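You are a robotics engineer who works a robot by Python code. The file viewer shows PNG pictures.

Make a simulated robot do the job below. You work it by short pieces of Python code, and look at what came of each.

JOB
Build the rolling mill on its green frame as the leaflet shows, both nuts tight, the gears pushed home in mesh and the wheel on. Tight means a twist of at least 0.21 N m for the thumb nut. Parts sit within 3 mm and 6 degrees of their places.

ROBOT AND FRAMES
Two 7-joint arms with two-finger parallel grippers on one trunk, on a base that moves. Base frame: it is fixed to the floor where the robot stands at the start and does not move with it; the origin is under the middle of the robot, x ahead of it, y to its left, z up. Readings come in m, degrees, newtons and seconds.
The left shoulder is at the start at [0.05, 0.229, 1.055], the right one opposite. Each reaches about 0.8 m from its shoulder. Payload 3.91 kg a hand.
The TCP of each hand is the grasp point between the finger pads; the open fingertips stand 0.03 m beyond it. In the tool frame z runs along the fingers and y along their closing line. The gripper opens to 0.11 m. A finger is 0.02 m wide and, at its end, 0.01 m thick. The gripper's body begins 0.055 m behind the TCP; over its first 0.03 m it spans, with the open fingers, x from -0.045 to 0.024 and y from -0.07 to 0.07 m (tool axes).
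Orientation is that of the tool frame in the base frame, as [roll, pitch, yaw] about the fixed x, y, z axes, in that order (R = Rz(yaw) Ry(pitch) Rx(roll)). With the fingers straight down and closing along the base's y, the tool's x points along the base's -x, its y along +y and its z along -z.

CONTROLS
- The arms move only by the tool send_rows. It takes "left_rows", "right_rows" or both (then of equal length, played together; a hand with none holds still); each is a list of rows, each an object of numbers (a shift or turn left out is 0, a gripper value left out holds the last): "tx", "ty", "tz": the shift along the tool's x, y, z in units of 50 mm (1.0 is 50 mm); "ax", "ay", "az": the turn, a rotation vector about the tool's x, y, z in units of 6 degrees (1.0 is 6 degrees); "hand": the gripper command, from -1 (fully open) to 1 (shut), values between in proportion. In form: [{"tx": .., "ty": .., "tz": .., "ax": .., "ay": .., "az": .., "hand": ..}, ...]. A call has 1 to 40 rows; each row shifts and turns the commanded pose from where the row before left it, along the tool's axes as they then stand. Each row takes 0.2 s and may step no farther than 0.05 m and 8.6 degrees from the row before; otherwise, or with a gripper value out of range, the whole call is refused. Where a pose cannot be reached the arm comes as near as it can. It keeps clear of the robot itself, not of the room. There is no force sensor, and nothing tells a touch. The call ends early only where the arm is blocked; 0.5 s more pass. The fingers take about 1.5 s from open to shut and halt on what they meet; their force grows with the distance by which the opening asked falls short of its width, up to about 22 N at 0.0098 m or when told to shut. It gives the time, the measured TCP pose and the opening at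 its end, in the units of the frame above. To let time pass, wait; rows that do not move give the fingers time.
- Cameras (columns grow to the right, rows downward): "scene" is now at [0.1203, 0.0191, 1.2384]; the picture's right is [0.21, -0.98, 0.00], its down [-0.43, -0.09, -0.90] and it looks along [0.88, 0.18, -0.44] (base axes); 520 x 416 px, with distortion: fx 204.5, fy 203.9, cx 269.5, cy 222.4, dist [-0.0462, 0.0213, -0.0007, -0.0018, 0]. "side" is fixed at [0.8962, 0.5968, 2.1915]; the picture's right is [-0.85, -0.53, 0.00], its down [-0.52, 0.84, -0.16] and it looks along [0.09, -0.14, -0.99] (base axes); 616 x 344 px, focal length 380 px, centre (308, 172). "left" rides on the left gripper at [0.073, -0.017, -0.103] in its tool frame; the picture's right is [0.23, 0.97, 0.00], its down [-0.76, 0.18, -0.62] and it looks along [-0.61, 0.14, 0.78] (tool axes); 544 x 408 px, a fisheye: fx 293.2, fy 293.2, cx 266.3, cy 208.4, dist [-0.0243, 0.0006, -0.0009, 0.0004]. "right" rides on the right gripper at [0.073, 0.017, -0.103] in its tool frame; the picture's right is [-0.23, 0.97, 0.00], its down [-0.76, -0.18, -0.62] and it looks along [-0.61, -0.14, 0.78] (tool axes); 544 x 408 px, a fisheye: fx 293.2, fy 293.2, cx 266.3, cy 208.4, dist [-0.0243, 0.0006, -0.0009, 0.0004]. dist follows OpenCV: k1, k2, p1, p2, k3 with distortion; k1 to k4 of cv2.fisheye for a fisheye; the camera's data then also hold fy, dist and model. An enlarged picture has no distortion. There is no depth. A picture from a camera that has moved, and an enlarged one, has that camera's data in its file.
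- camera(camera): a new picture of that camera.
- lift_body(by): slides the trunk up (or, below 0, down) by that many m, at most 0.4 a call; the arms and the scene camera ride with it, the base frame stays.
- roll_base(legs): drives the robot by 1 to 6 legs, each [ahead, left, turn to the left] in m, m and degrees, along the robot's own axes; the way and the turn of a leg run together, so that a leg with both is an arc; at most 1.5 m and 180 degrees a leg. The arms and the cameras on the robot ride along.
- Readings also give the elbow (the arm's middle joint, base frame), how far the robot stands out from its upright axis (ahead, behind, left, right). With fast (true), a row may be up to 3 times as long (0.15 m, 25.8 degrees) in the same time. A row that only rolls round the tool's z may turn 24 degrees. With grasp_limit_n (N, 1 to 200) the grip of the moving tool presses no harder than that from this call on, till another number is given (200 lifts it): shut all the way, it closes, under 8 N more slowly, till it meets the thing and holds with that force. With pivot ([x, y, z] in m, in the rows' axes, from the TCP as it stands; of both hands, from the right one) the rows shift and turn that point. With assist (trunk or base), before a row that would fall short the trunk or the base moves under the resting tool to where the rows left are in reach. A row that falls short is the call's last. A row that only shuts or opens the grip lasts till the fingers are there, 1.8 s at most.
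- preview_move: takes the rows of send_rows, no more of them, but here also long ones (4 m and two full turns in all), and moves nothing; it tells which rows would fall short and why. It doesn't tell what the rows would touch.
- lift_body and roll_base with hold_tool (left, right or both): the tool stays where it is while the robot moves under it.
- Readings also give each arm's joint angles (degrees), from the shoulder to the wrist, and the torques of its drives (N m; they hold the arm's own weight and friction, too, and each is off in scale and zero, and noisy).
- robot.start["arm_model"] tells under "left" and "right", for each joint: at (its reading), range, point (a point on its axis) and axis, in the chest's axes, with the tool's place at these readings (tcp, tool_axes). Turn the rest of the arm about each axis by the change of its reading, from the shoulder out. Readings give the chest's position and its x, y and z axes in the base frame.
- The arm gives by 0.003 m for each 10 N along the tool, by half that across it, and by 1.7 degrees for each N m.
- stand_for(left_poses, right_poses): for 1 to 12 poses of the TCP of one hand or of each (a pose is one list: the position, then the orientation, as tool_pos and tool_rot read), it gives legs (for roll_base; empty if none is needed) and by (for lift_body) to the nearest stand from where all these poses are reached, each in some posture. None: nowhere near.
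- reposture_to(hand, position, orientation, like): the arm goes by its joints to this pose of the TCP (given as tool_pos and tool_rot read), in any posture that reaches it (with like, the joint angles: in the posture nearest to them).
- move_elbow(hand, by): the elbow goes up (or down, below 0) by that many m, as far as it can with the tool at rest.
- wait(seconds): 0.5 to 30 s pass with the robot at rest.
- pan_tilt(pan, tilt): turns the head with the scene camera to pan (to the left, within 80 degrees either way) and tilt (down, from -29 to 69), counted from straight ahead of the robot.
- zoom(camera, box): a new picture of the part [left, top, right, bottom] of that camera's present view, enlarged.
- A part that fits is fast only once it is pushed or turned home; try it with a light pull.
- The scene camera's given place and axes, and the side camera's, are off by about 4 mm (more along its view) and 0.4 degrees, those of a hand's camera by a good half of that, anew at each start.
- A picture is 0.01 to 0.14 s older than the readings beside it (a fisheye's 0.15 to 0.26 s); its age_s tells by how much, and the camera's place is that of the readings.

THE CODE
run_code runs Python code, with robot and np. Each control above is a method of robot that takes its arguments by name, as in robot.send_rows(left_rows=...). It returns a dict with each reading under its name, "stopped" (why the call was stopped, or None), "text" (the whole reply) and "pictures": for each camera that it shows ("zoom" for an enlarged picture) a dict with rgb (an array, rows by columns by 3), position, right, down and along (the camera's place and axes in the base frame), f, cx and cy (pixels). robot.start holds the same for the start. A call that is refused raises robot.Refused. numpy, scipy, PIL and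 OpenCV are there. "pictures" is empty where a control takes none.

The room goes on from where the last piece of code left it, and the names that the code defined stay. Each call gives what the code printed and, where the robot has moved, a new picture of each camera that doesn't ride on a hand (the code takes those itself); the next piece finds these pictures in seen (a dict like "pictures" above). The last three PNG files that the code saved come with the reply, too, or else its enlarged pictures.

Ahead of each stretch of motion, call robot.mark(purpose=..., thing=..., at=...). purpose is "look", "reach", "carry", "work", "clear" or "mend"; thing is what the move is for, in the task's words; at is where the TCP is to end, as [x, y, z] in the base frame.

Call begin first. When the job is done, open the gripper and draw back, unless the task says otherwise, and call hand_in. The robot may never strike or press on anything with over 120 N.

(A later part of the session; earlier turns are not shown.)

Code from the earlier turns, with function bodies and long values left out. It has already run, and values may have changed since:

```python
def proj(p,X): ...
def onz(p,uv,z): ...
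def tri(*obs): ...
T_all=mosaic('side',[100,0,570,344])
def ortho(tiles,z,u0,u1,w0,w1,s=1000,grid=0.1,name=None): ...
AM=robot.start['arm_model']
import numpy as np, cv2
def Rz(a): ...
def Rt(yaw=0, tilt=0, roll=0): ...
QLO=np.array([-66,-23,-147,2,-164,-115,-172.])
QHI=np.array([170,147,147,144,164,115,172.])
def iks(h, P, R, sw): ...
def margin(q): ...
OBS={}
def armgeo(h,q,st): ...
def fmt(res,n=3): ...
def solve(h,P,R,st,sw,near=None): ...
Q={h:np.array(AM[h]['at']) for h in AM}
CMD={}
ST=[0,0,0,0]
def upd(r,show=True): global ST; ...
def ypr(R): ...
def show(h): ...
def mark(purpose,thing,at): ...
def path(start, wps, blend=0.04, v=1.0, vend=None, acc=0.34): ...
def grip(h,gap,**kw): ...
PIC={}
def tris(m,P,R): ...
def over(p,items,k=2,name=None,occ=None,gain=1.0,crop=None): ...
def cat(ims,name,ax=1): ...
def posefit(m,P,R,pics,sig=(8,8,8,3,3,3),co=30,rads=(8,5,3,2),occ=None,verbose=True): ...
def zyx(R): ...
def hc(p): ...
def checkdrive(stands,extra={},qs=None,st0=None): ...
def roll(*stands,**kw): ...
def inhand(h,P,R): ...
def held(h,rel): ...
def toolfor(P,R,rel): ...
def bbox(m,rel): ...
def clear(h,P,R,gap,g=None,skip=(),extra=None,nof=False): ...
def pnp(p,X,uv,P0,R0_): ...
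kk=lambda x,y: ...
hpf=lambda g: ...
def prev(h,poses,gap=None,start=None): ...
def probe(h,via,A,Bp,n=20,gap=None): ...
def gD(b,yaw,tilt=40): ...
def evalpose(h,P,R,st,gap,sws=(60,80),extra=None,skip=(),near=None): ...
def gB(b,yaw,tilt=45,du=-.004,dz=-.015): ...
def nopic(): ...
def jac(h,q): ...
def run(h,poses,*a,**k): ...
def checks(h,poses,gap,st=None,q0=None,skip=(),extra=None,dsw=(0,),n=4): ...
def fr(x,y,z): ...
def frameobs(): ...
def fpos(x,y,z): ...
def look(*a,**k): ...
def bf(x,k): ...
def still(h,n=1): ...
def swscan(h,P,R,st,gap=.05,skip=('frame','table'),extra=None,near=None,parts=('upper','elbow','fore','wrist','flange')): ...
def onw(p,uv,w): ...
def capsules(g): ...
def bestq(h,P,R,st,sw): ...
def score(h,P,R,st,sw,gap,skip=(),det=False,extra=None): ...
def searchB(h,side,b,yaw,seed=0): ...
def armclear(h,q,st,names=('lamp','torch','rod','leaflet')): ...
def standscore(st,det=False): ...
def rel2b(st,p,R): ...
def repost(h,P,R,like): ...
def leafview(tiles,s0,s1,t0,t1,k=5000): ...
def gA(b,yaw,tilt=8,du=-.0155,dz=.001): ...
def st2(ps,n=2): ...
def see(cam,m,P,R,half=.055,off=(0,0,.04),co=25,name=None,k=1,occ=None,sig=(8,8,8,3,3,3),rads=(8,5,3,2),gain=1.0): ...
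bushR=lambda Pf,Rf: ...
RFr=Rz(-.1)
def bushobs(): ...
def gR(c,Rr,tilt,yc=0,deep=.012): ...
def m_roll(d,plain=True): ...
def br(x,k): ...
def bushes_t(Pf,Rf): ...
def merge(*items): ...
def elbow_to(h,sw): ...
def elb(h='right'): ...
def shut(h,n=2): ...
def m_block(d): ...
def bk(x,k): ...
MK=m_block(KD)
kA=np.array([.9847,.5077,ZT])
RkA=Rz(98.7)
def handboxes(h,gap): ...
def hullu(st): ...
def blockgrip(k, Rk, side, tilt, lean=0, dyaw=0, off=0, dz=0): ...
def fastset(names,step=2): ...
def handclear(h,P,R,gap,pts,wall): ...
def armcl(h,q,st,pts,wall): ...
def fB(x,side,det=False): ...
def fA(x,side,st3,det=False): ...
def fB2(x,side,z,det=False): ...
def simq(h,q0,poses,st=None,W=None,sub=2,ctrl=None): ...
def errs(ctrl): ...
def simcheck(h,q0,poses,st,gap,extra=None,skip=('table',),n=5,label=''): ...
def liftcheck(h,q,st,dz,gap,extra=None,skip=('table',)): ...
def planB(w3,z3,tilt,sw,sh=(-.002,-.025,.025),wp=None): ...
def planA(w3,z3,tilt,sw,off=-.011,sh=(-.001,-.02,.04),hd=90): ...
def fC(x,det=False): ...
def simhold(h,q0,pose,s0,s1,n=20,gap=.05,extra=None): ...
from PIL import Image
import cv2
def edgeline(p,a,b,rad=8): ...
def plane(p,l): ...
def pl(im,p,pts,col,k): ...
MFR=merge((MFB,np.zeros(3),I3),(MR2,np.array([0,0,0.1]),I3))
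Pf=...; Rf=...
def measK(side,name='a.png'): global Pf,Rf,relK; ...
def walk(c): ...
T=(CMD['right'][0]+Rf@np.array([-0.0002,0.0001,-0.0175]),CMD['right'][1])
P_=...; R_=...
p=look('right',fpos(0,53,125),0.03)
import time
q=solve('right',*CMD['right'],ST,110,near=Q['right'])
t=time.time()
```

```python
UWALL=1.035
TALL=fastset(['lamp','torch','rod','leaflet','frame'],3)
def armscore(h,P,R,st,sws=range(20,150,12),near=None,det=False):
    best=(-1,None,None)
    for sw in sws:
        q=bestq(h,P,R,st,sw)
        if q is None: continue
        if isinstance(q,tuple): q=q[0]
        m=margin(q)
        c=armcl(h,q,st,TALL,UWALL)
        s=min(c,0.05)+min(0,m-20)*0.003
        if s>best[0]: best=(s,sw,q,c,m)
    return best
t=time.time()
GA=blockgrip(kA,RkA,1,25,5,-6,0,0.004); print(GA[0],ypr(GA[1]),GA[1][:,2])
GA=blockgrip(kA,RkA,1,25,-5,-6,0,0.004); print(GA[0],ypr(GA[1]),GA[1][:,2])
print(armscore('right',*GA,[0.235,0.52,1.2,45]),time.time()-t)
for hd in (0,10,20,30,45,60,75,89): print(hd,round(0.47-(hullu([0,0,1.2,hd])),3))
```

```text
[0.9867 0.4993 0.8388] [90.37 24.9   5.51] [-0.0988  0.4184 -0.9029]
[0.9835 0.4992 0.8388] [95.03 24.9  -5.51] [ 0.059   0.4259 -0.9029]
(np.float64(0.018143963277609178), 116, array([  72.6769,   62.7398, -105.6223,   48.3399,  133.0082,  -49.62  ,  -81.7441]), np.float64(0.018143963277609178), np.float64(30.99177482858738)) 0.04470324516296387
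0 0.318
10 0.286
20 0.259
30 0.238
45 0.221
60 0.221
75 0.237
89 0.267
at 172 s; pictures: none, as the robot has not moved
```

```python
def tasksR(hd):
    out={}
    L=[]
    for side,tilt in ((1,15),(1,35),(-1,15)):
        GA=blockgrip(kA,RkA,side,tilt,-5*side,-7,0,0.004); GA=(GA[0]+np.array([-0.008,0,0]),GA[1])
        G0=blockgrip(kA,RkA,side,tilt,0,0,0,0.004); rel=(G0[1].T@(kA-G0[0]),G0[1].T@RkA)
        Pl=toolfor(fr(0,-53,111),RFr@Rz(0 if side==1 else 180),rel)
        L.append((GA,Pl))
    return L
res=[]
t=time.time()
for hd in (20,30,45,60,75,89):
    u=0.47-hullu([0,0,1.2,hd])
    for w in np.arange(0.25,0.72,0.05):
        row=[]
        for i,(GA,Pl) in enumerate(tasksR(hd)):
            a=max([(armscore('right',*GA,[u,w,z,hd])[:2],z) for z in (1.14,1.21,1.283)],key=lambda x:x[0][0])
            b=armscore('right',*Pl,[u,w,1.283,hd])[:2] if a[0][0]>0 else (-1,0)
            row.append('%4d sw%s z%.2f |%4d sw%s'%(max(-99,a[0][0]*1000),a[0][1],a[1],max(-99,b[0]*1000),b[1]))
        print(hd,round(u,3),round(w,2),'   '.join(row))
print(time.time()-t)
```

```text
20 0.259 0.25  -99 swNone z1.14 | -99 sw0    -99 swNone z1.14 | -99 sw0    -99 swNone z1.14 | -99 sw0
20 0.259 0.3  -99 swNone z1.14 | -99 sw0    -99 swNone z1.14 | -99 sw0    -99 swNone z1.14 | -99 sw0
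20 0.259 0.35  -99 swNone z1.14 | -99 sw0    -99 swNone z1.14 | -99 sw0    -99 swNone z1.14 | -99 sw0
20 0.259 0.4  -99 swNone z1.14 | -99 sw0    -99 swNone z1.14 | -99 sw0    -99 swNone z1.14 | -99 sw0
20 0.259 0.45  -99 swNone z1.14 | -99 sw0    -99 swNone z1.14 | -99 sw0    -99 swNone z1.14 | -99 sw0
20 0.259 0.5   -7 sw128 z1.14 | -99 sw0     -2 sw104 z1.14 | -99 sw0    -99 swNone z1.14 | -99 sw0
20 0.259 0.55   10 sw128 z1.14 |  29 sw116     -8 sw104 z1.14 | -99 sw0    -99 swNone z1.14 | -99 sw0
20 0.259 0.6   18 sw128 z1.21 |  50 sw116    -23 sw104 z1.14 | -99 sw0      6 sw116 z1.14 |  50 sw116
20 0.259 0.65   30 sw128 z1.21 |  50 sw116    -31 sw104 z1.14 | -99 sw0     15 sw116 z1.14 |  50 sw116
20 0.259 0.7   16 sw128 z1.14 |  50 sw116    -33 sw56 z1.14 | -99 sw0      5 sw116 z1.14 |  50 sw116
30 0.238 0.25  -99 swNone z1.14 | -99 sw0    -99 swNone z1.14 | -99 sw0    -99 swNone z1.14 | -99 sw0
30 0.238 0.3  -99 swNone z1.14 | -99 sw0    -99 swNone z1.14 | -99 sw0    -99 swNone z1.14 | -99 sw0
30 0.238 0.35  -99 swNone z1.14 | -99 sw0    -99 swNone z1.14 | -99 sw0    -99 swNone z1.14 | -99 sw0
30 0.238 0.4  -99 swNone z1.14 | -99 sw0      0 sw116 z1.14 | -14 sw56    -99 swNone z1.14 | -99 sw0
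30 0.238 0.45   12 sw128 z1.14 |  12 sw128     25 sw104 z1.14 |  -4 sw20    -99 swNone z1.14 | -99 sw0
30 0.238 0.5   21 sw128 z1.21 |  41 sw116     22 sw104 z1.14 |  15 sw116    -99 swNone z1.14 | -99 sw0
30 0.238 0.55   29 sw128 z1.21 |  50 sw116      6 sw104 z1.14 |  43 sw116     12 sw128 z1.14 |  50 sw116
30 0.238 0.6   30 sw128 z1.21 |  50 sw116    -14 sw104 z1.14 | -99 sw0     19 sw128 z1.14 |  50 sw116
30 0.238 0.65   30 sw116 z1.21 |  50 sw116    -27 sw104 z1.14 | -99 sw0     25 sw116 z1.14 |  50 sw116
30 0.238 0.7   25 sw104 z1.21 |  42 sw116    -21 sw20 z1.14 | -99 sw0      6 sw104 z1.14 |  42 sw116
45 0.221 0.25  -99 swNone z1.14 | -99 sw0    -99 swNone z1.14 | -99 sw0    -99 swNone z1.14 | -99 sw0
45 0.221 0.3  -99 swNone z1.14 | -99 sw0     23 sw104 z1.14 | -99 swNone    -99 swNone z1.14 | -99 sw0
45 0.221 0.35   24 sw116 z1.14 |  22 sw128     23 sw104 z1.14 |  14 sw116    -99 swNone z1.14 | -99 sw0
45 0.221 0.4   26 sw128 z1.21 |  40 sw128     26 sw104 z1.21 |  30 sw128    -99 swNone z1.14 | -99 sw0
45 0.221 0.45   26 sw128 z1.21 |  43 sw116     26 sw104 z1.21 |  36 sw116     10 sw128 z1.14 |  43 sw116
45 0.221 0.5   29 sw128 z1.28 |  50 sw116     27 sw104 z1.21 |  49 sw116     26 sw128 z1.21 |  50 sw116
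45 0.221 0.55   30 sw116 z1.28 |  50 sw116     20 sw116 z1.14 |  48 sw116     26 sw128 z1.21 |  50 sw116
45 0.221 0.6   30 sw68 z1.28 |  45 sw116      7 sw104 z1.21 |  40 sw116     26 sw128 z1.21 |  45 sw116
45 0.221 0.65   30 sw116 z1.21 |  43 sw104      4 sw104 z1.21 |  36 sw104     18 sw116 z1.14 |  43 sw104
45 0.221 0.7   18 sw116 z1.14 |  20 sw116    -17 sw104 z1.14 | -99 sw0      1 sw140 z1.28 |  20 sw116
60 0.221 0.25   23 sw116 z1.14 | -99 swNone     24 sw104 z1.21 | -99 swNone    -99 swNone z1.14 | -99 sw0
60 0.221 0.3   24 sw128 z1.21 |  34 sw128     23 sw104 z1.21 |  37 sw116    -99 swNone z1.14 | -99 sw0
60 0.221 0.35   27 sw128 z1.28 |  36 sw116     26 sw68 z1.28 |  33 sw128     20 sw128 z1.14 |  36 sw116
60 0.221 0.4   27 sw128 z1.28 |  49 sw116     27 sw80 z1.28 |  40 sw116     25 sw128 z1.21 |  49 sw116
60 0.221 0.45   28 sw128 z1.28 |  50 sw116     27 sw92 z1.28 |  50 sw116     27 sw56 z1.28 |  50 sw116
60 0.221 0.5   29 sw128 z1.28 |  48 sw104     27 sw104 z1.21 |  44 sw116     27 sw68 z1.28 |  48 sw104
60 0.221 0.55   30 sw128 z1.28 |  50 sw104     24 sw92 z1.28 |  41 sw104     26 sw80 z1.28 |  50 sw104
60 0.221 0.6   30 sw116 z1.28 |  36 sw104     15 sw116 z1.21 |  34 sw104     26 sw140 z1.28 |  36 sw104
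60 0.221 0.65   29 sw128 z1.28 |  12 sw104      8 sw104 z1.21 |  10 sw104     27 sw140 z1.28 |  12 sw104
60 0.221 0.7   -6 sw104 z1.14 | -99 sw0    -28 sw92 z1.14 | -99 sw0     24 sw140 z1.28 |  -6 sw104
75 0.237 0.25   24 sw128 z1.28 |  32 sw128     25 sw104 z1.28 |  33 sw128     23 sw116 z1.14 |  32 sw128
75 0.237 0.3   26 sw140 z1.28 |  42 sw116     26 sw104 z1.28 |  30 sw116     23 sw92 z1.21 |  42 sw116
75 0.237 0.35   26 sw140 z1.28 |  50 sw116     27 sw104 z1.28 |  50 sw116     24 sw80 z1.28 |  50 sw116
75 0.237 0.4   28 sw140 z1.28 |  50 sw104     27 sw104 z1.28 |  47 sw116     24 sw80 z1.28 |  50 sw104
75 0.237 0.45   29 sw140 z1.28 |  50 sw104     27 sw92 z1.28 |  37 sw104     25 sw80 z1.28 |  50 sw104
75 0.237 0.5   29 sw140 z1.21 |  50 sw104     27 sw116 z1.14 |  27 sw104     25 sw80 z1.28 |  50 sw104
75 0.237 0.55   30 sw140 z1.21 |  24 sw104     24 sw92 z1.28 |  13 sw104     26 sw92 z1.28 |  24 sw104
75 0.237 0.6   25 sw92 z1.28 |   1 sw104      8 sw116 z1.14 |   2 sw92     22 sw116 z1.28 |   1 sw104
75 0.237 0.65   -9 sw92 z1.28 | -99 sw0    -18 sw104 z1.14 | -99 sw0      7 sw140 z1.21 | -18 sw104
75 0.237 0.7  -16 sw128 z1.28 | -99 sw0    -51 sw56 z1.14 | -99 sw0      3 sw140 z1.21 | -32 sw20
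89 0.267 0.25   24 sw140 z1.28 |  49 sw116     26 sw116 z1.28 |  36 sw116     24 sw68 z1.28 |  49 sw116
89 0.267 0.3   23 sw140 z1.21 |  50 sw116     25 sw104 z1.28 |  50 sw116     23 sw80 z1.28 |  50 sw116
89 0.267 0.35   25 sw140 z1.21 |  50 sw104     25 sw80 z1.28 |  40 sw104     23 sw80 z1.28 |  50 sw104
89 0.267 0.4   26 sw140 z1.21 |  50 sw104     27 sw80 z1.28 |  25 sw104     24 sw80 z1.28 |  50 sw104
89 0.267 0.45   28 sw140 z1.14 |  42 sw104     10 sw116 z1.21 |  10 sw104     25 sw80 z1.28 |  42 sw104
89 0.267 0.5   21 sw128 z1.21 |  16 sw104      3 sw80 z1.28 |   3 sw92     24 sw80 z1.28 |  16 sw104
89 0.267 0.55    5 sw68 z1.28 |  -7 sw104     -1 sw68 z1.28 | -99 sw0     13 sw140 z1.21 |  -7 sw104
89 0.267 0.6  -12 sw116 z1.28 | -99 sw0    -37 sw104 z1.28 | -99 sw0      2 sw140 z1.21 | -26 sw104
89 0.267 0.65  -32 sw116 z1.28 | -99 sw0    -46 sw32 z1.21 | -99 sw0      0 sw140 z1.21 | -40 sw20
89 0.267 0.7   -5 sw20 z1.28 | -99 sw0    -59 sw116 z1.14 | -99 sw0      1 sw140 z1.21 | -47 sw32
15.382136821746826
at 172 s; pictures: none, as the robot has not moved
```

```python
def conetool(phi,theta=45,sgn=1,flip=False):
    # tool direction at theta from +-w axis; phi=0 from above, 90 from the front
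    th,ph=np.radians(theta),np.radians(phi)
    z=np.array([np.sin(th)*np.sin(ph),sgn*np.cos(th),-np.sin(th)*np.cos(ph)])
    a=np.array([0,sgn,0.]); x=a-z*(a@z); x/=np.linalg.norm(x)
    if flip: x=-x
    return np.stack([x,np.cross(z,x),z],1)
def geargrip(c,yaw,theta=45): 
    R=Rt(yaw,theta); return (np.array([c[0],c[1],0.799+0.030])-R[:,2]*0.018,R)
def bestyaw(h,P,st,yaws,tilt=0):
    return max([(armscore(h,P,Rt(y,tilt),st)[:2],y) for y in yaws],key=lambda x:x[0][0])
def f2(a): return '%3d/%s'%(max(-99,a[0]*1000),a[1])
for (w,hd) in ((0.65,20),(0.68,20),(0.62,25),(0.66,25),(0.58,30),(0.62,30),(0.66,30),(0.55,45),(0.5,45)):
    u=0.47-hullu([0,0,1.2,hd]); print('== stand',round(u,3),w,hd)
    for z in (1.21,1.283):
        st=[u,w,z,hd]
        GA,Pl=tasksR(hd)[0]
        s='z%.2f blkA %s pl %s'%(z,f2(armscore('right',*GA,st)),f2(armscore('right',*Pl,st)))
        for nm,h,P in (('cap','right',(0.645,0.23,0.845)),('capP','right',(0.62,0.814,0.98)),('nutA','right',(0.625,0.115,0.828)),('studR','right',(0.647,0.761,0.975)),('nutB','left',(0.533,1.198,0.828)),('studL','left',(0.594,0.867,0.975))):
            a=bestyaw(h,np.array(P),st,(0,90,-90)); s+=' %s %s'%(nm,f2(a[0]))
        a=max([(armscore('right',*geargrip((0.783,0.452),y),st)[:2],y) for y in (-90,-45,0,45,90,135)],key=lambda x:x[0][0]); s+=' gearA %s y%d'%(f2(a[0]),a[1])
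        for h in ('right','left'):
            a=max([(armscore(h,fr(0,-90,60)-conetool(ph)[:,2]*0.018,conetool(ph),st)[:2],ph) for ph in (30,45,60,75)],key=lambda x:x[0][0]); s+=' gP%s %s ph%d'%(h[0],f2(a[0]),a[1])
        print(s)
```

```text
== stand 0.259 0.65 20
z1.21 blkA  30/128 pl  50/128 cap  50/68 capP  50/116 nutA  50/56 studR  50/128 nutB  50/56 studL  50/80 gearA  27/104 y90 gPr  45/20 ph60 gPl   2/20 ph75
z1.28 blkA -99/None pl  50/116 cap  50/44 capP  50/116 nutA  50/32 studR  50/116 nutB  50/20 studL  50/80 gearA  21/104 y90 gPr  43/56 ph75 gPl  18/20 ph60
== stand 0.259 0.68 20
z1.21 blkA  28/116 pl  49/128 cap  50/68 capP  50/116 nutA  50/56 studR  50/116 nutB  50/56 studL  50/80 gearA  20/104 y90 gPr  38/20 ph60 gPl  -1/20 ph75
z1.28 blkA -99/None pl  50/116 cap  50/44 capP  50/104 nutA  50/20 studR  50/116 nutB  50/32 studL  50/80 gearA  13/104 y90 gPr  44/20 ph75 gPl   0/20 ph60
== stand 0.248 0.62 25
z1.21 blkA  30/128 pl  50/128 cap  50/68 capP  50/116 nutA  50/68 studR  49/128 nutB  50/56 studL  50/80 gearA  31/104 y90 gPr  29/20 ph60 gPl  21/20 ph75
z1.28 blkA -99/None pl  50/116 cap  50/56 capP  50/116 nutA  50/32 studR  50/116 nutB  50/20 studL  50/80 gearA  27/104 y90 gPr  43/56 ph75 gPl  22/32 ph60
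== stand 0.248 0.66 25
z1.21 blkA  30/116 pl  45/128 cap  50/68 capP  50/116 nutA  50/56 studR  50/116 nutB  50/56 studL  50/80 gearA  23/104 y90 gPr  38/20 ph60 gPl   7/20 ph60
z1.28 blkA -99/None pl  50/116 cap  50/44 capP  50/104 nutA  50/32 studR  50/116 nutB  50/20 studL  50/80 gearA  16/104 y90 gPr  44/20 ph75 gPl   0/20 ph60
== stand 0.238 0.58 30
z1.21 blkA  30/128 pl  50/128 cap  50/116 capP  50/116 nutA  50/128 studR  48/128 nutB  50/20 studL  50/80 gearA  44/116 y135 gPr  12/20 ph60 gPl  32/20 ph60
z1.28 blkA -99/None pl  50/116 cap  50/56 capP  50/116 nutA  50/44 studR  50/116 nutB  50/20 studL  50/80 gearA  36/116 y135 gPr  40/44 ph75 gPl  29/32 ph60
== stand 0.238 0.62 30
z1.21 blkA  30/128 pl  45/128 cap  50/116 capP  50/116 nutA  50/56 studR  50/116 nutB  50/44 studL  50/80 gearA  31/116 y135 gPr  28/20 ph60 gPl  15/20 ph60
z1.28 blkA -99/None pl  50/116 cap  50/56 capP  50/104 nutA  50/32 studR  50/116 nutB  50/20 studL  50/80 gearA  25/104 y90 gPr  43/56 ph75 gPl   8/32 ph60
== stand 0.238 0.66 30
z1.21 blkA  30/116 pl  47/116 cap  50/104 capP  50/116 nutA  50/56 studR  50/116 nutB  50/56 studL  50/80 gearA  21/104 y90 gPr  37/68 ph75 gPl  -3/32 ph60
z1.28 blkA -99/None pl  49/116 cap  50/44 capP  50/104 nutA  50/20 studR  50/116 nutB  50/20 studL  50/80 gearA  14/116 y135 gPr  44/20 ph75 gPl -14/20 ph60
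== stand 0.221 0.55 45
z1.21 blkA  28/128 pl  45/116 cap  50/140 capP  50/116 nutA  46/56 studR  50/116 nutB -99/None studL  50/80 gearA  50/116 y135 gPr   2/44 ph75 gPl  11/32 ph60
z1.28 blkA  30/116 pl  50/116 cap  50/56 capP  50/104 nutA  50/44 studR  50/104 nutB -99/None studL  50/68 gearA  46/116 y135 gPr  43/44 ph75 gPl   2/32 ph60
== stand 0.221 0.5 45
z1.21 blkA  27/128 pl  42/128 cap  48/128 capP  48/116 nutA  43/56 studR  47/116 nutB -99/None studL  50/80 gearA  50/92 y135 gPr  -4/44 ph75 gPl  31/44 ph60
z1.28 blkA  29/128 pl  50/116 cap  50/56 capP  50/116 nutA  50/44 studR  50/116 nutB -99/None studL  50/68 gearA  50/104 y135 gPr  37/44 ph75 gPl  22/32 ph60
at 172 s; pictures: none, as the robot has not moved
```

```python
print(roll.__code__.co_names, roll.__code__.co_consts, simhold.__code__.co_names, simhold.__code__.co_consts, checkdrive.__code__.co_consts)
S4=[0.246,0.615,ST[2],25]
Hr0=(CMD['right'][0]+np.array([0.02,0,0.045]),CMD['right'][1])
for Hr in [(np.array([0.76,0.78,1.11]),Rt(130,30)),(np.array([0.80,0.74,1.12]),Rt(115,25))]:
    ps=path(CMD['right'],[Hr0,Hr],blend=0.04)
    q=checks('right',ps,0.05,skip=('table','f+/rollsin'),n=5)
    sts=[list(ST),[0.205,0.675,ST[2],66],[0.205,0.635,ST[2],42],S4]
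    for a,b in zip(sts[:-1],sts[1:]): q=simhold('right',q,Hr,a,b,n=10)
    print(q)
```

```text
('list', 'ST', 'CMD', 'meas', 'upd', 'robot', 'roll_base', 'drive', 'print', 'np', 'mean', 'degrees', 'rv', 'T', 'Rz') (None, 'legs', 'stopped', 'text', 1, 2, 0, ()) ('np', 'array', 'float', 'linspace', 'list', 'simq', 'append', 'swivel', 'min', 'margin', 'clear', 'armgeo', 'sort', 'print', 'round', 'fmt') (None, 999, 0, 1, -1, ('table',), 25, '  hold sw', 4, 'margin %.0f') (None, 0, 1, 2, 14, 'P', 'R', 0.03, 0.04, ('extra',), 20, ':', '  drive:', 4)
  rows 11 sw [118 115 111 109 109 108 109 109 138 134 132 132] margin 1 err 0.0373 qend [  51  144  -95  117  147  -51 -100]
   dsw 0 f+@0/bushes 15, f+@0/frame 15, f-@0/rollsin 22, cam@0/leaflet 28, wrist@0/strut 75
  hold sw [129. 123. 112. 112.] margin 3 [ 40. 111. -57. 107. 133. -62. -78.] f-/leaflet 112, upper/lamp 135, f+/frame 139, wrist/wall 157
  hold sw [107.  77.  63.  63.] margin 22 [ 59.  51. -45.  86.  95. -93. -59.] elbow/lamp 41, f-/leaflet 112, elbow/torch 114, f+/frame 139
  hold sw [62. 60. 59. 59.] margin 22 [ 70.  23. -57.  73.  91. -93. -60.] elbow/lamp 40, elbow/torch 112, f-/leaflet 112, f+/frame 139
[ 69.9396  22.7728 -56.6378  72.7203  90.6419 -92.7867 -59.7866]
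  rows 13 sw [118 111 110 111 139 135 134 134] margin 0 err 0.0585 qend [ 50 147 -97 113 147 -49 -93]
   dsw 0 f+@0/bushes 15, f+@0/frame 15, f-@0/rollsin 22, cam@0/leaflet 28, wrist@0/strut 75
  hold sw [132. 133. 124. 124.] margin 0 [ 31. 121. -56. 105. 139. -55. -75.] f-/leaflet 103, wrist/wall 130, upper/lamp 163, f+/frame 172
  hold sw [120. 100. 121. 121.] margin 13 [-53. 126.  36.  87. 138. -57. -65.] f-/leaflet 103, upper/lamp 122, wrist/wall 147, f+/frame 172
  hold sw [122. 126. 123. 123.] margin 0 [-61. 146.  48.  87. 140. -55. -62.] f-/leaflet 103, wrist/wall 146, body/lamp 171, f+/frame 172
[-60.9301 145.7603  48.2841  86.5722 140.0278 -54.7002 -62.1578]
at 172 s; pictures: none, as the robot has not moved
```

```python
sts=[list(ST),[0.205,0.675,ST[2],66],[0.205,0.635,ST[2],42],S4]
for Hr in [(np.array([0.68,0.87,1.06]),Rt(165,35)),(np.array([0.70,0.90,1.10]),Rt(150,30)),(np.array([0.72,0.87,1.10]),Rt(150,20)),(np.array([0.70,0.87,1.14]),Rt(150,35)),(np.array([0.70,0.87,1.10]),Rt(170,48))]:
    print('--',Hr[0],ypr(Hr[1]))
    ps=path(CMD['right'],[Hr0,Hr],blend=0.04)
    q=checks('right',ps,0.05,skip=('table','f+/rollsin'),n=5)
    for a,b in zip(sts[:-1],sts[1:]): q=simhold('right',q,Hr,a,b,n=10)
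```

```text
-- [0.68 0.87 1.06] [165.  35.   0.]
  rows 7 sw [118 115 111 107 104 103 103 103] margin 15 err 0.0000 qend [  82  128 -101  124  121  -70  -91]
   dsw 0 f+@0/bushes 14, f+@0/frame 15, f-@0/rollsin 21, cam@0/leaflet 27, cam@2/strut 75
  hold sw [102.  99.  97.  97.] margin 21 [ 85.  84. -97. 102. 123. -75. -89.] upper/lamp 75, cam/leaflet 83, f+/frame 93, f+/rollsin 112
  hold sw [97. 96. 95. 95.] margin 33 [ 85.  35. -95.  69. 125. -82. -93.] elbow/lamp 49, cam/leaflet 83, f+/frame 93, f+/rollsin 112
  hold sw [94. 94. 93. 93.] margin 25 [ 85.   2. -95.  46. 125. -87. -99.] elbow/lamp 29, cam/leaflet 83, f+/frame 93, f+/rollsin 112
-- [0.7 0.9 1.1] [150.  30.   0.]
  rows 9 sw [118 115 111 107 104 101 100  99  99  99] margin 15 err 0.0000 qend [ 81 128 -90 126 119 -69 -71]
   dsw 0 f+@0/bushes 14, f+@0/frame 15, f-@0/rollsin 21, cam@0/leaflet 27, cam@2/strut 73
  hold sw [98. 95. 91. 91.] margin 20 [ 82.  83. -84. 102. 116. -76. -69.] upper/lamp 76, cam/leaflet 109, f+/frame 131, f+/rollsin 154
  hold sw [90. 87. 86. 86.] margin 33 [ 85.  33. -85.  69. 114. -82. -74.] elbow/lamp 51, cam/leaflet 109, f+/frame 131, f+/rollsin 154
  hold sw [86. 85. 85. 85.] margin 23 [ 86.  -0. -86.  45. 114. -85. -81.] elbow/lamp 42, cam/leaflet 109, f+/frame 131, f+/rollsin 154
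-- [0.72 0.87 1.1 ] [150.  20.   0.]
  rows 9 sw [118 115 110 106 104 102 101 101 100 100] margin 15 err 0.0000 qend [ 77 132 -86 128 112 -72 -69]
   dsw 0 f+@0/frame 15, f+@0/bushes 15, f-@0/rollsin 22, cam@0/leaflet 28, wrist@0/strut 75
  hold sw [100.  95.  90.  90.] margin 18 [ 77.  86. -78. 106. 107. -81. -66.] upper/lamp 75, cam/leaflet 120, f+/frame 139, f-/strut 142
  hold sw [88. 84. 81. 81.] margin 27 [ 83.  36. -79.  74. 102. -88. -70.] elbow/lamp 45, cam/leaflet 120, f+/frame 139, f-/strut 142
  hold sw [81. 81. 81. 81.] margin 26 [ 85.   4. -81.  53. 101. -89. -76.] elbow/lamp 36, cam/leaflet 120, f+/frame 139, f-/strut 142
-- [0.7  0.87 1.14] [150.  35.   0.]
  rows 8 sw [118 114 109 104 101  98  97  96  96] margin 11 err 0.0000 qend [ 81 136 -85 126 129 -75 -77]
   dsw 0 f+@0/frame 15, f+@0/bushes 15, f-@0/rollsin 22, cam@0/leaflet 28, wrist@0/strut 75
  hold sw [96. 93. 89. 89.] margin 16 [ 80.  89. -78. 104. 123. -80. -72.] upper/lamp 76, cam/leaflet 132, f+/frame 166, f-u/strut 184
  hold sw [87. 83. 82. 82.] margin 29 [ 85.  40. -79.  74. 118. -86. -73.] elbow/lamp 54, cam/leaflet 132, f+/frame 166, f-u/strut 184
  hold sw [81. 81. 81. 81.] margin 27 [ 87.   8. -81.  54. 117. -88. -78.] elbow/lamp 46, cam/leaflet 132, f+/frame 166, f-u/strut 184
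-- [0.7  0.87 1.1 ] [170.  48.   0.]
  rows 7 sw [118 115 110 105 101  99  99  99] margin 15 err 0.0000 qend [  87  126 -100  113  135  -85 -101]
   dsw 0 f+@0/bushes 15, f+@0/frame 15, f-@0/rollsin 21, cam@0/leaflet 27, cam@2/strut 71
  hold sw [98. 97. 97. 97.] margin 26 [  89.   81.  -99.   89.  138.  -87. -101.] cam/leaflet 63, upper/lamp 80, cam/strut 116, f+/frame 134
  hold sw [97. 97. 97. 97.] margin 19 [  87.   29.  -98.   52.  140.  -96. -107.] elbow/lamp 59, cam/leaflet 63, cam/strut 116, f+/frame 134
  hold sw [ 97.  98. 115. 115.] margin 7 [  88.  -10. -116.   17.  156. -105. -117.] elbow/lamp 54, cam/leaflet 63, cam/strut 116, f+/frame 134
at 172 s; pictures: none, as the robot has not moved
```

```python
def ride(P,R,s0,s1):
    d=s1[3]-s0[3]; o0=np.array([s0[0],s0[1],s0[2]]);o1=np.array([s1[0],s1[1],s1[2]])
    return o1+Rz(d)@(P-o0),Rz(d)@R
GA=blockgrip(kA,RkA,1,15,-5,-7,0,0.004); GA=(GA[0]+np.array([-0.008,0,0]),GA[1])
print(GA[0],ypr(GA[1]))
for Hr in [(np.array([0.66,1.10,1.14]),Rt(150,20)),(np.array([0.66,1.12,1.16]),Rt(150,15)),(np.array([0.70,1.10,1.18]),Rt(150,20)),(np.array([0.62,1.14,1.14]),Rt(150,15))]:
    print('--',Hr[0],ypr(Hr[1]))
    ps=path(CMD['right'],[Hr0,(np.array([0.67,0.9,1.08]),Rt(168,35)),Hr],blend=0.05)
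    q=checks('right',ps,0.05,skip=('table','f+/rollsin'),n=5)
    checkdrive(sts[1:],qs={'right':q,'left':Q['left']})
    e=ride(*Hr,ST,S4); print(e[0],ypr(e[1]))
    HA=(GA[0]+np.array([-0.02,-0.02,0.16]),GA[1])
    q2=checks('right',path(e,[HA]),0.058,st=S4,q0=q,skip=('table',))
```

```text
[0.9752 0.5025 0.8399] [93.04 14.94 -5.18]
-- [0.66 1.1  1.14] [150.  20.   0.]
  rows 11 sw [118 115 109 103  98  95  92  90  87  86  86  86] margin 16 err 0.0000 qend [ 87  84 -81 105 104 -81 -41]
   dsw 0 f+@0/frame 15, f+@0/bushes 15, f-@0/rollsin 22, cam@0/leaflet 28, cam@2/strut 72
  drive: r:f+/lamp 73, r:f-/torch 82, r:f-/leaflet 86, r:f-/strut 117
[0.7889 0.4368 1.14  ] [86.1 20.   0. ]
  rows 8 sw [86 87 89 90 92 92 92 92 92] margin 35 err 0.0000 qend [ 77  51 -87  54  99 -69 -67]
   dsw 0 body@7/wall 28, f+@7/stone1 97, f+@0/lamp 108, f+@0/torch 112
-- [0.66 1.12 1.16] [150.  15.   0.]
  rows 12 sw [118 110  99  92  86  83  83] margin 15 err 0.0000 qend [ 89  78 -78 101 101 -89 -38]
   dsw 0 f+@0/bushes 14, f+@0/frame 15, f-@0/rollsin 21, cam@0/leaflet 27, cam@2/strut 71
  drive: r:upper/lamp 78, r:f-/leaflet 89, r:f+/torch 100, r:f-/strut 128
[0.8068 0.4456 1.16  ] [86.1 15.   0. ]
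  rows 8 sw [83 84 86 88 90 90 90 90 90] margin 27 err 0.0000 qend [ 75  51 -84  54  97 -70 -67]
   dsw 0 body@7/wall 28, f+@7/stone1 97, f+@0/lamp 127, f+@0/torch 137
-- [0.7  1.1  1.18] [150.  20.   0.]
  rows 11 sw [118 114 108 102  97  93  90  86  83  81  81  81] margin 16 err 0.0000 qend [ 89  85 -76  98 106 -89 -46]
   dsw 0 f+@0/frame 15, f+@0/bushes 15, f-@0/rollsin 22, cam@0/leaflet 28, cam@2/strut 74
  drive: r:upper/lamp 80, r:f-/leaflet 101, r:wrist/wall 119, r:f+/torch 120
[0.8065 0.4009 1.18  ] [86.1 20.   0. ]
  rows 9 sw [81 83 85 87 89 90 90 91 91 91] margin 26 err 0.0000 qend [ 76  51 -84  54  98 -70 -67]
   dsw 0 body@8/wall 28, f+@8/stone1 97, f+@1/torch 134, f+@8/stone2 154
-- [0.62 1.14 1.14] [150.  15.   0.]
  rows 12 sw [118 109  98  93  88  85  85] margin 16 err 0.0000 qend [ 89  73 -82 101  99 -84 -32]
   dsw 0 f+@0/bushes 15, f+@0/frame 15, f-@0/rollsin 22, cam@0/leaflet 28, cam@2/strut 72
  drive: r:f+/lamp 72, r:f+/torch 82, r:f-/leaflet 88, r:f-/strut 120
[0.8072 0.4904 1.14  ] [86.1 15.   0. ]
  rows 8 sw [85 86 88 89 91 91 92 92 92] margin 31 err 0.0000 qend [ 76  51 -85  54  98 -69 -67]
   dsw 0 body@7/wall 28, f+@7/stone1 97, f+@0/lamp 103, elbow@7/torch 144
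at 172 s; pictures: none, as the robot has not moved
```

```python
Hr=(np.array([0.66,1.09,1.15]),Rt(152,18))
ps=path(CMD['right'],[Hr0,(np.array([0.665,0.91,1.08]),Rt(168,35)),Hr],blend=0.05)
print(prev('right',ps))
mark('clear','bearing block',Hr[0])
run('right',ps,gap=0.058)
checkdrive(sts[1:])
```

```text
every row is in reach
t 174.9 stand [ 0.2606  0.6913  1.2809 88.9   ]
right P [0.6566 1.0913 1.1515] yaw,tilt,roll [152.3  18.    0.2] gap 0.0579 q [ 86.2  84.2 -76.7 106.5 104.2 -85.7 -40.4] sw 84 | meas-cmd mm [-3.4  1.3  1.5] deg [-0.17  0.09  0.36]
   torq [8.58, 0.98, 8.06, -0.21, 0.31, 0.27, -0.03]
  drive: r:f+/lamp 66, r:f-/torch 92, r:f-/leaflet 95, r:f-/strut 128
at 175 s; pictures: scene, side
```

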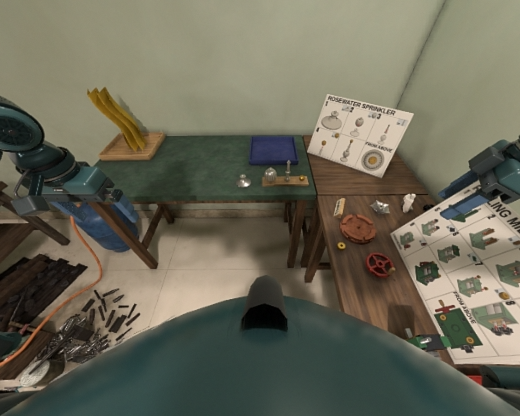

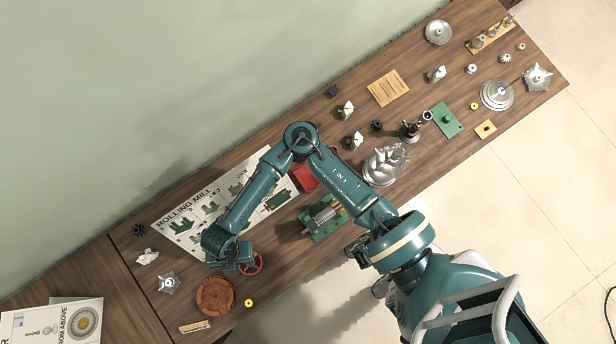

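```python
sts=[list(ST),[0.205,0.675,ST[2],66],[0.205,0.635,ST[2],42],[0.244,0.615,ST[2],25]]
for a,b in zip(sts[:-1],sts[1:]):
    print([round(hullu(list(np.array(a)*(1-s)+np.array(b)*s)),3) for s in np.linspace(0,1,6)])
mark('reach','bearing block',GA[0])
r=roll((0.205,0.675,66),(0.205,0.635,42),(0.244,0.615,25))
show('right');show('left')
```

```text
[np.float64(0.463), np.float64(0.464), np.float64(0.462), np.float64(0.459), np.float64(0.455), np.float64(0.45)]
[np.float64(0.45), np.float64(0.453), np.float64(0.456), np.float64(0.456), np.float64(0.455), np.float64(0.452)]
[np.float64(0.452), np.float64(0.456), np.float64(0.46), np.float64(0.463), np.float64(0.465), np.float64(0.466)]
t 179.1 stand [ 0.244   0.6127  1.2818 25.3   ]
right P [0.7775 0.4353 1.1504] yaw,tilt,roll [88.  18.   0.1] gap 0.0579 q [ 86.2  84.4 -76.7 106.9 104.1 -85.4 -39.9] sw 84 | meas-cmd mm [0. 0. 0.] deg [0.  0.1 0.1]
   torq [8.27, 0.14, 7.95, -0.78, 0.37, 0.18, 0.0]
left P [0.4556 1.107  1.1183] yaw,tilt,roll [24.5  5.  -0.1] gap 0.1099 q [  45.1   69.   -32.   115.4   79.6 -105.4   35.9] sw 69 | meas-cmd mm [0. 0. 0.] deg [-0.04  0.09  0.37]
   torq [8.88, 5.89, 5.89, 0.77, -0.09, 0.08, -0.01]
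at 179 s; pictures: scene, side
```

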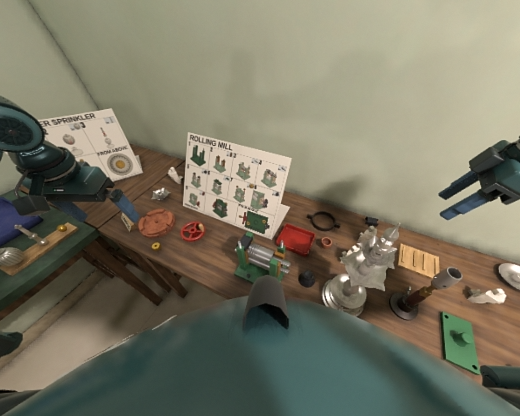

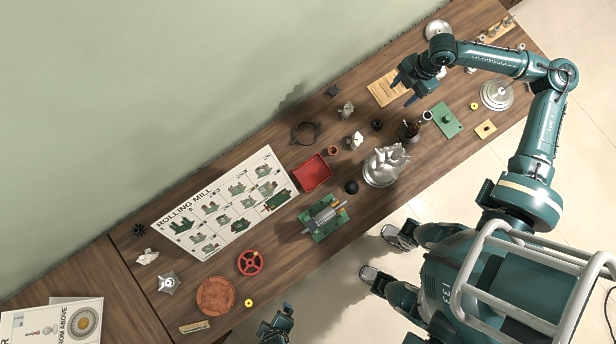

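```python
r=robot.camera(camera='right'); Image.fromarray(r['pictures']['right']['rgb']).resize((1088,816),Image.LANCZOS).save('c.png')
PIC['gearA2']=look('right',np.array([0.783,0.452,0.812]),0.04)
PIC['blkA3']=look('right',kA+np.array([0,0,.013]),0.06)
PIC['wideA']=look('right',np.array([0.85,0.55,0.8]),0.22)
cat([PIC['gearA2']['rgb'],PIC['blkA3']['rgb'],PIC['wideA']['rgb']],'a.png')
for sw in (92,104,116):
  for z in (1.22,1.20):
    st=[ST[0],ST[1],z,ST[3]]
    q=solve('right',*GA,st,sw,near=Q['right'])
    if q is None: print(sw,z,None); continue
    print(sw,z,np.round(q),fmt(clear('right',*GA,0.058,armgeo('right',q,st),skip=('table',)),6))
```

```text
92 1.22 [ 68.  32. -84.  21. 104. -64. -84.] body/wall 8, f+u/stone1 10, elbow/torch 27, elbow/lamp 57, cam/board 89, f+/ring 93
92 1.2 [ 70.  36. -84.  29. 102. -65. -80.] body/wall 8, f+u/stone1 10, elbow/torch 15, elbow/lamp 73, cam/board 89, f+/ring 93
104 1.22 [ 71.  32. -97.  21. 116. -62. -85.] body/wall 8, f+u/stone1 10, elbow/torch 34, elbow/lamp 64, cam/board 89, f+/ring 93
104 1.2 [ 74.  36. -98.  29. 114. -62. -81.] body/wall 8, f+u/stone1 10, elbow/torch 27, elbow/lamp 80, cam/board 89, f+/ring 93
116 1.22 [  73.   31. -110.   21.  128.  -60.  -87.] body/wall 8, f+u/stone1 10, elbow/torch 41, elbow/lamp 70, cam/board 89, f+/ring 93
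116 1.2 [  77.   35. -112.   29.  126.  -59.  -83.] body/wall 8, f+u/stone1 10, elbow/torch 39, upper/lamp 85, cam/board 89, f+/ring 93
at 179 s; pictures: c.png, a.png
```

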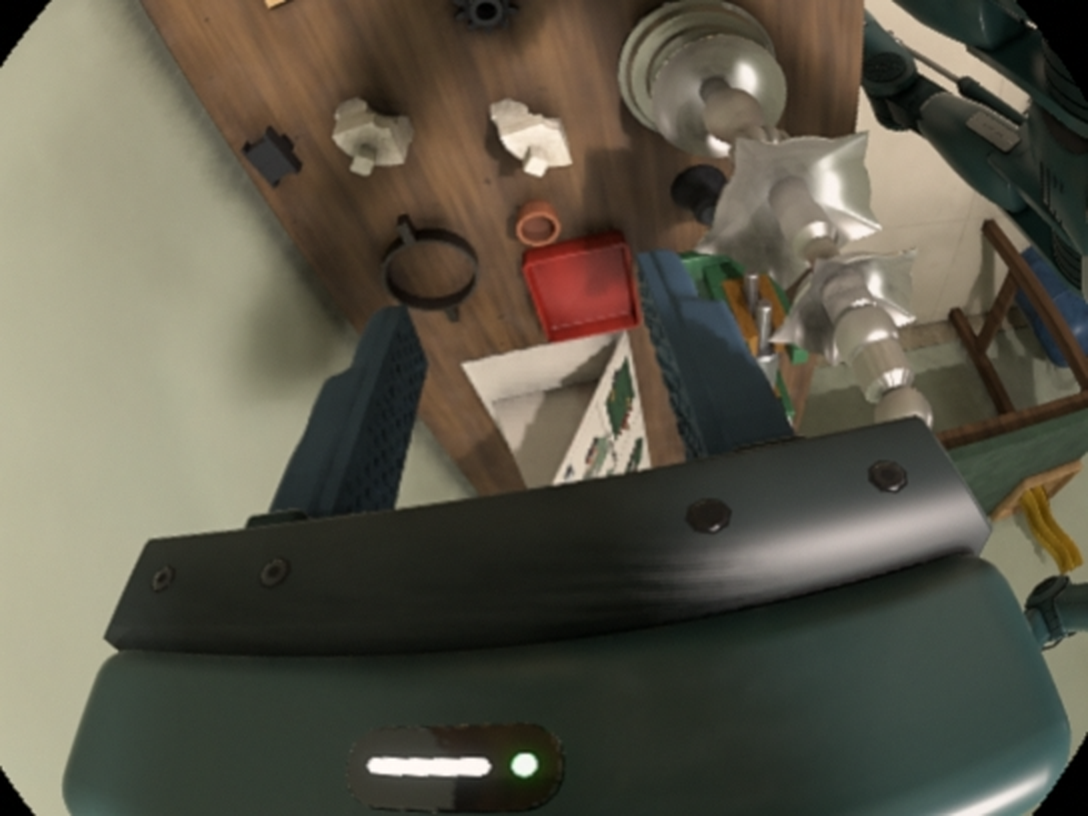

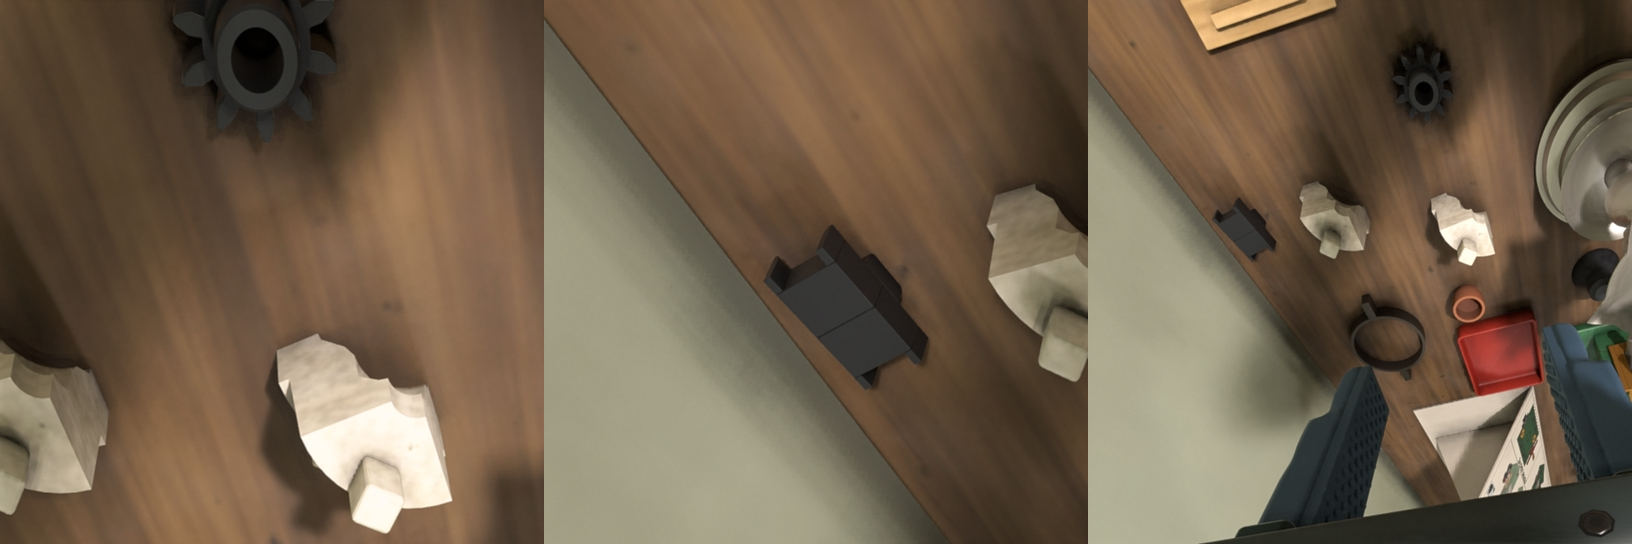

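```python
p=hc(PIC['blkA3'])
P_,R_=posefit(MK,kA,RkA,[p],sig=(8,8,0.5,0.1,0.1,4),co=20,rads=(6,4,3,2))[:2]; print(P_,zyx(R_))
for uv in [(0,16),(200,268),(403,543)]: print(onz(p,uv,0.799).round(4))
HA=(GA[0]+np.array([-0.012,-0.02,0.135]),GA[1])
ps=path(CMD['right'],[(np.array([0.92,0.46,1.09]),Rt(91,16,-3)),HA],blend=0.06)
q=checks('right',ps,0.058,skip=('table',),n=6)
```

```text
fit [-0.13 -0.07 -0.14 -0.01 -0.02 -0.28] 
 sd [0.28 0.21 0.47 0.1  0.1  0.29] ['n126 med0.27']
[0.9863 0.5059 0.7968] [98.42  0.01 -0.02]
[1.0226 0.4062 0.799 ]
[1.0211 0.4875 0.799 ]
[1.0252 0.6203 0.799 ]
  rows 9 sw [84 84 85 85 86 88 89 90 90 90] margin 30 err 0.0000 qend [ 73  47 -82  47  97 -69 -71]
   dsw 0 body@8/wall 20, f+@8/stone1 73, f+@0/lamp 109, f+@0/torch 114, f+@8/stone2 146, f+@8/board 151
at 179 s; pictures: none, as the robot has not moved
```

```python
UWALL=1.032
GA=blockgrip(kA,RkA,1,15,-7,-7,0,0.004); GA=(GA[0]+np.array([-0.008,0,0]),GA[1]); print(GA[0],ypr(GA[1]))
HA=(GA[0]+np.array([-0.010,-0.015,0.135]),GA[1])
ps=path(CMD['right'],[(np.array([0.92,0.46,1.09]),Rt(92,16,-4)),HA],blend=0.06)
run('right',ps,gap=0.06)
elbow_to('right',110)
liftcheck('right',Q['right'],ST,-0.08,0.06)
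P_,R_=see('right',MK,kA,RkA,half=0.05,off=(0,0,0.013),name='a.png',sig=(5,5,3,0.3,0.3,3),co=25,gain=2)[:2]
```

```text
[0.9745 0.5025 0.8399] [93.57 14.89 -7.24]
t 181.3 stand [ 0.244   0.6129  1.2796 25.3   ]
right P [0.9628 0.4872 0.9766] yaw,tilt,roll [93.6 14.9 -7.2] gap 0.0589 q [ 72.4  47.8 -80.9  50.2  95.  -67.1 -68.9] sw 89 | meas-cmd mm [-1.8 -0.3  1.7] deg [0.01 0.04 0.04]
   torq [16.31, 2.39, 6.09, -0.23, 0.26, 0.27, -0.05]
right P [0.9651 0.4872 0.9763] yaw,tilt,roll [93.6 14.9 -7.2] gap 0.0589 q [  83.7   47.  -107.    49.6  113.6  -58.7  -71.5] sw 108 | meas-cmd mm [ 0.6 -0.3  1.4] deg [0.01 0.04 0.04]
   torq [16.29, 0.5, 6.21, -1.73, 0.15, 0.08, 0.02]
  lift: f+/stone1 10, body/wall 17, elbow/torch 81, f+/board 100, f+/ring 113
fit [ 0.19  0.92 -1.78 -0.21  0.21 -0.3 ] 
 sd [0.11 0.24 0.51 0.22 0.19 0.13] ['n202 med0.28']
  pose [0.9866 0.5083 0.7973] [98.4   0.18  0.24]
at 182 s; pictures: scene, side, a.png
```

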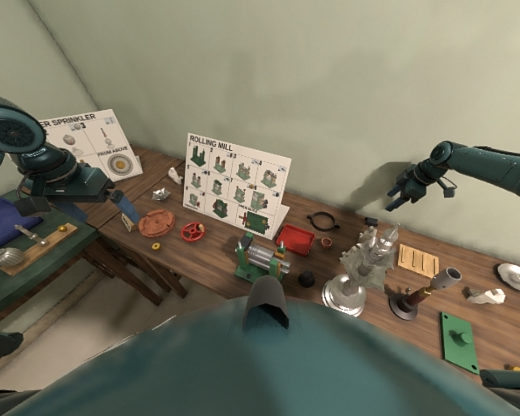

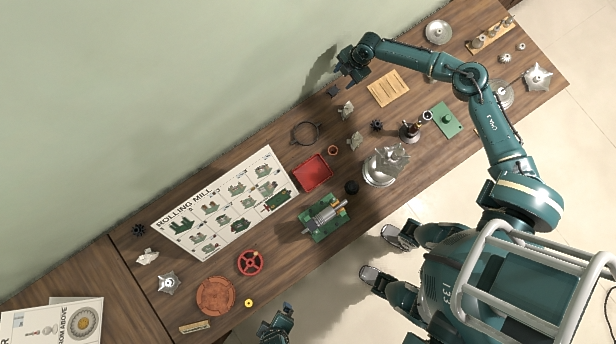

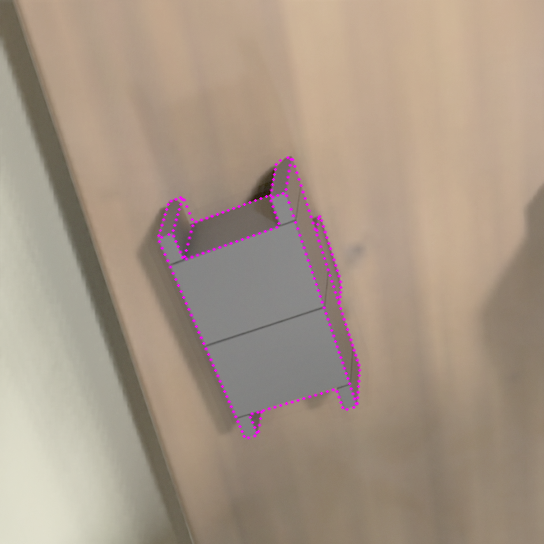

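```python
p=hc(PIC['last'])
for uv in [(15,0),(105,290),(192,543)]: print(onz(p,uv,0.7973).round(4))
PIC['stoneA']=look('right',np.array([0.92,0.52,0.83]),0.09); p=hc(PIC['stoneA'])
im=p['rgb'].copy()
uv=proj(p,OBS['stone1'][OBS['stone1'][:,2]>0.868])
for a in uv: cv2.circle(im,(int(a[0]),int(a[1])),1,(255,0,0),-1)
pa=hc(PIC['wideA'])
cat([cv2.resize(im,None,fx=1.5,fy=1.5),cv2.resize(pa['rgb'][150:290,190:330],(816,816),interpolation=cv2.INTER_CUBIC)],'a.png')
kA=np.array([0.9866,0.5083,0.7975]);RkA=Rz(98.4)
Gx=blockgrip(kA,RkA,1,15,-7,-6.7,0,0.002); print(Gx[0],ypr(Gx[1]))
```

```text
[1.0252 0.4514 0.7973]
[1.0268 0.5068 0.7973]
[1.0265 0.5793 0.7973]
[0.9844 0.5031 0.8364] [93.57 14.89 -7.24]
at 182 s; pictures: a.png
```

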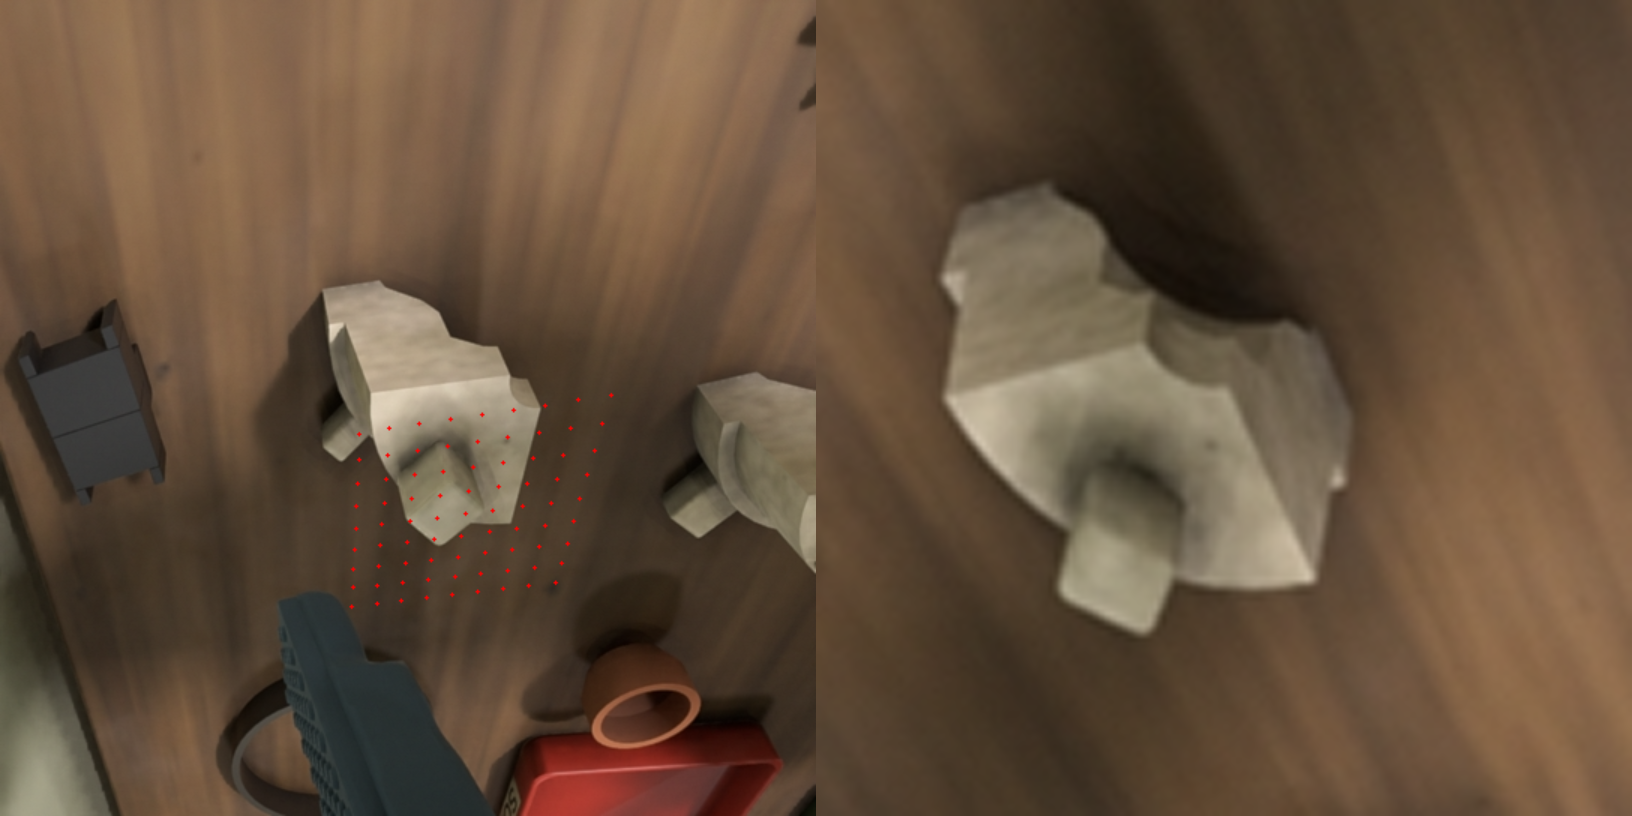

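```python
def A_(x,y): return ((x+.5)/1.5-.5,(y+.5)/1.5-.5)
def B_(x,y): return (190+(x-816+.5)*140/816-.5,150+(y+.5)*140/816-.5)
for a,b in [((372,392),(947,397)),((511,522),(1314,582)),((440,546),(1145,633)),((323,290),(960,208))]:
    print(tri((p,A_(*a)),(pa,B_(*b))))
print(onz(p,A_(322,445),0.815))
```

```text
(array([0.9129, 0.4932, 0.8574]), [array([ 0.5, -3.4]), array([0.4, 1.4])])
(array([0.875 , 0.5336, 0.858 ]), [array([ 0.6, -2.2]), array([0.1, 1. ])])
(array([0.8969, 0.5245, 0.8761]), [array([ 0.9, -3.3]), array([0.1, 1.5])])
(array([0.9196, 0.4926, 0.7983]), [array([ 0.2, -3.8]), array([0.6, 1.7])])
[0.9211 0.5298 0.815 ]
at 182 s; pictures: none, as the robot has not moved
```

```python
def lift(by):
    z0=ST[2]
    r=robot.lift_body(by=by)
    if r['stopped']: print('STOP',r['stopped'])
    upd(r); dz=ST[2]-z0
    for h in ('left','right'): CMD[h]=(CMD[h][0]+np.array([0,0,dz]),CMD[h][1])
    return r
UWALL=1.035
GA=(np.array([0.9775,Gx[0][1],Gx[0][2]]),CMD['right'][1])
lift(-0.08); show('right')
ps=path(CMD['right'],[(GA[0]+np.array([-0.002,-0.003,0.028]),GA[1]),GA],v=0.4,blend=0.015)
checks('right',ps,0.06,skip=('table',),n=6)
P_,R_=see('right',MK,kA,RkA,half=0.045,off=(0,0,0.013),name='a.png',sig=(5,5,3,0.3,0.3,3),co=15,gain=2)[:2]
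```

```text
t 184.0 stand [ 0.2442  0.6137  1.2039 25.3   ]
right P [0.964  0.4866 0.8967] yaw,tilt,roll [93.6 14.9 -7.2] gap 0.0589 q [  84.6   46.8 -108.8   49.6  114.9  -58.4  -71.7] sw 109 | meas-cmd mm [-0.5 -0.9  1.9] deg [0.01 0.04 0.04]
   torq [16.11, 0.04, 6.1, -2.1, 0.39, 0.28, -0.04]
  rows 5 sw [110 110 110 111 111 111] margin 28 err 0.0000 qend [  75   36 -105   30  120  -57  -81]
   dsw 0 body@4/wall 8, f+u@1/stone1 9, elbow@4/torch 34, cam@4/board 85, elbow@4/lamp 86, f+@2/ring 95
fit [-0.21 -0.28  0.76 -0.12  0.11 -0.07] 
 sd [0.08 0.2  0.27 0.17 0.15 0.1 ] ['n239 med0.24']
  pose [0.986  0.5079 0.7979] [98.33  0.1   0.13]
at 184 s; pictures: scene, side, a.png
```

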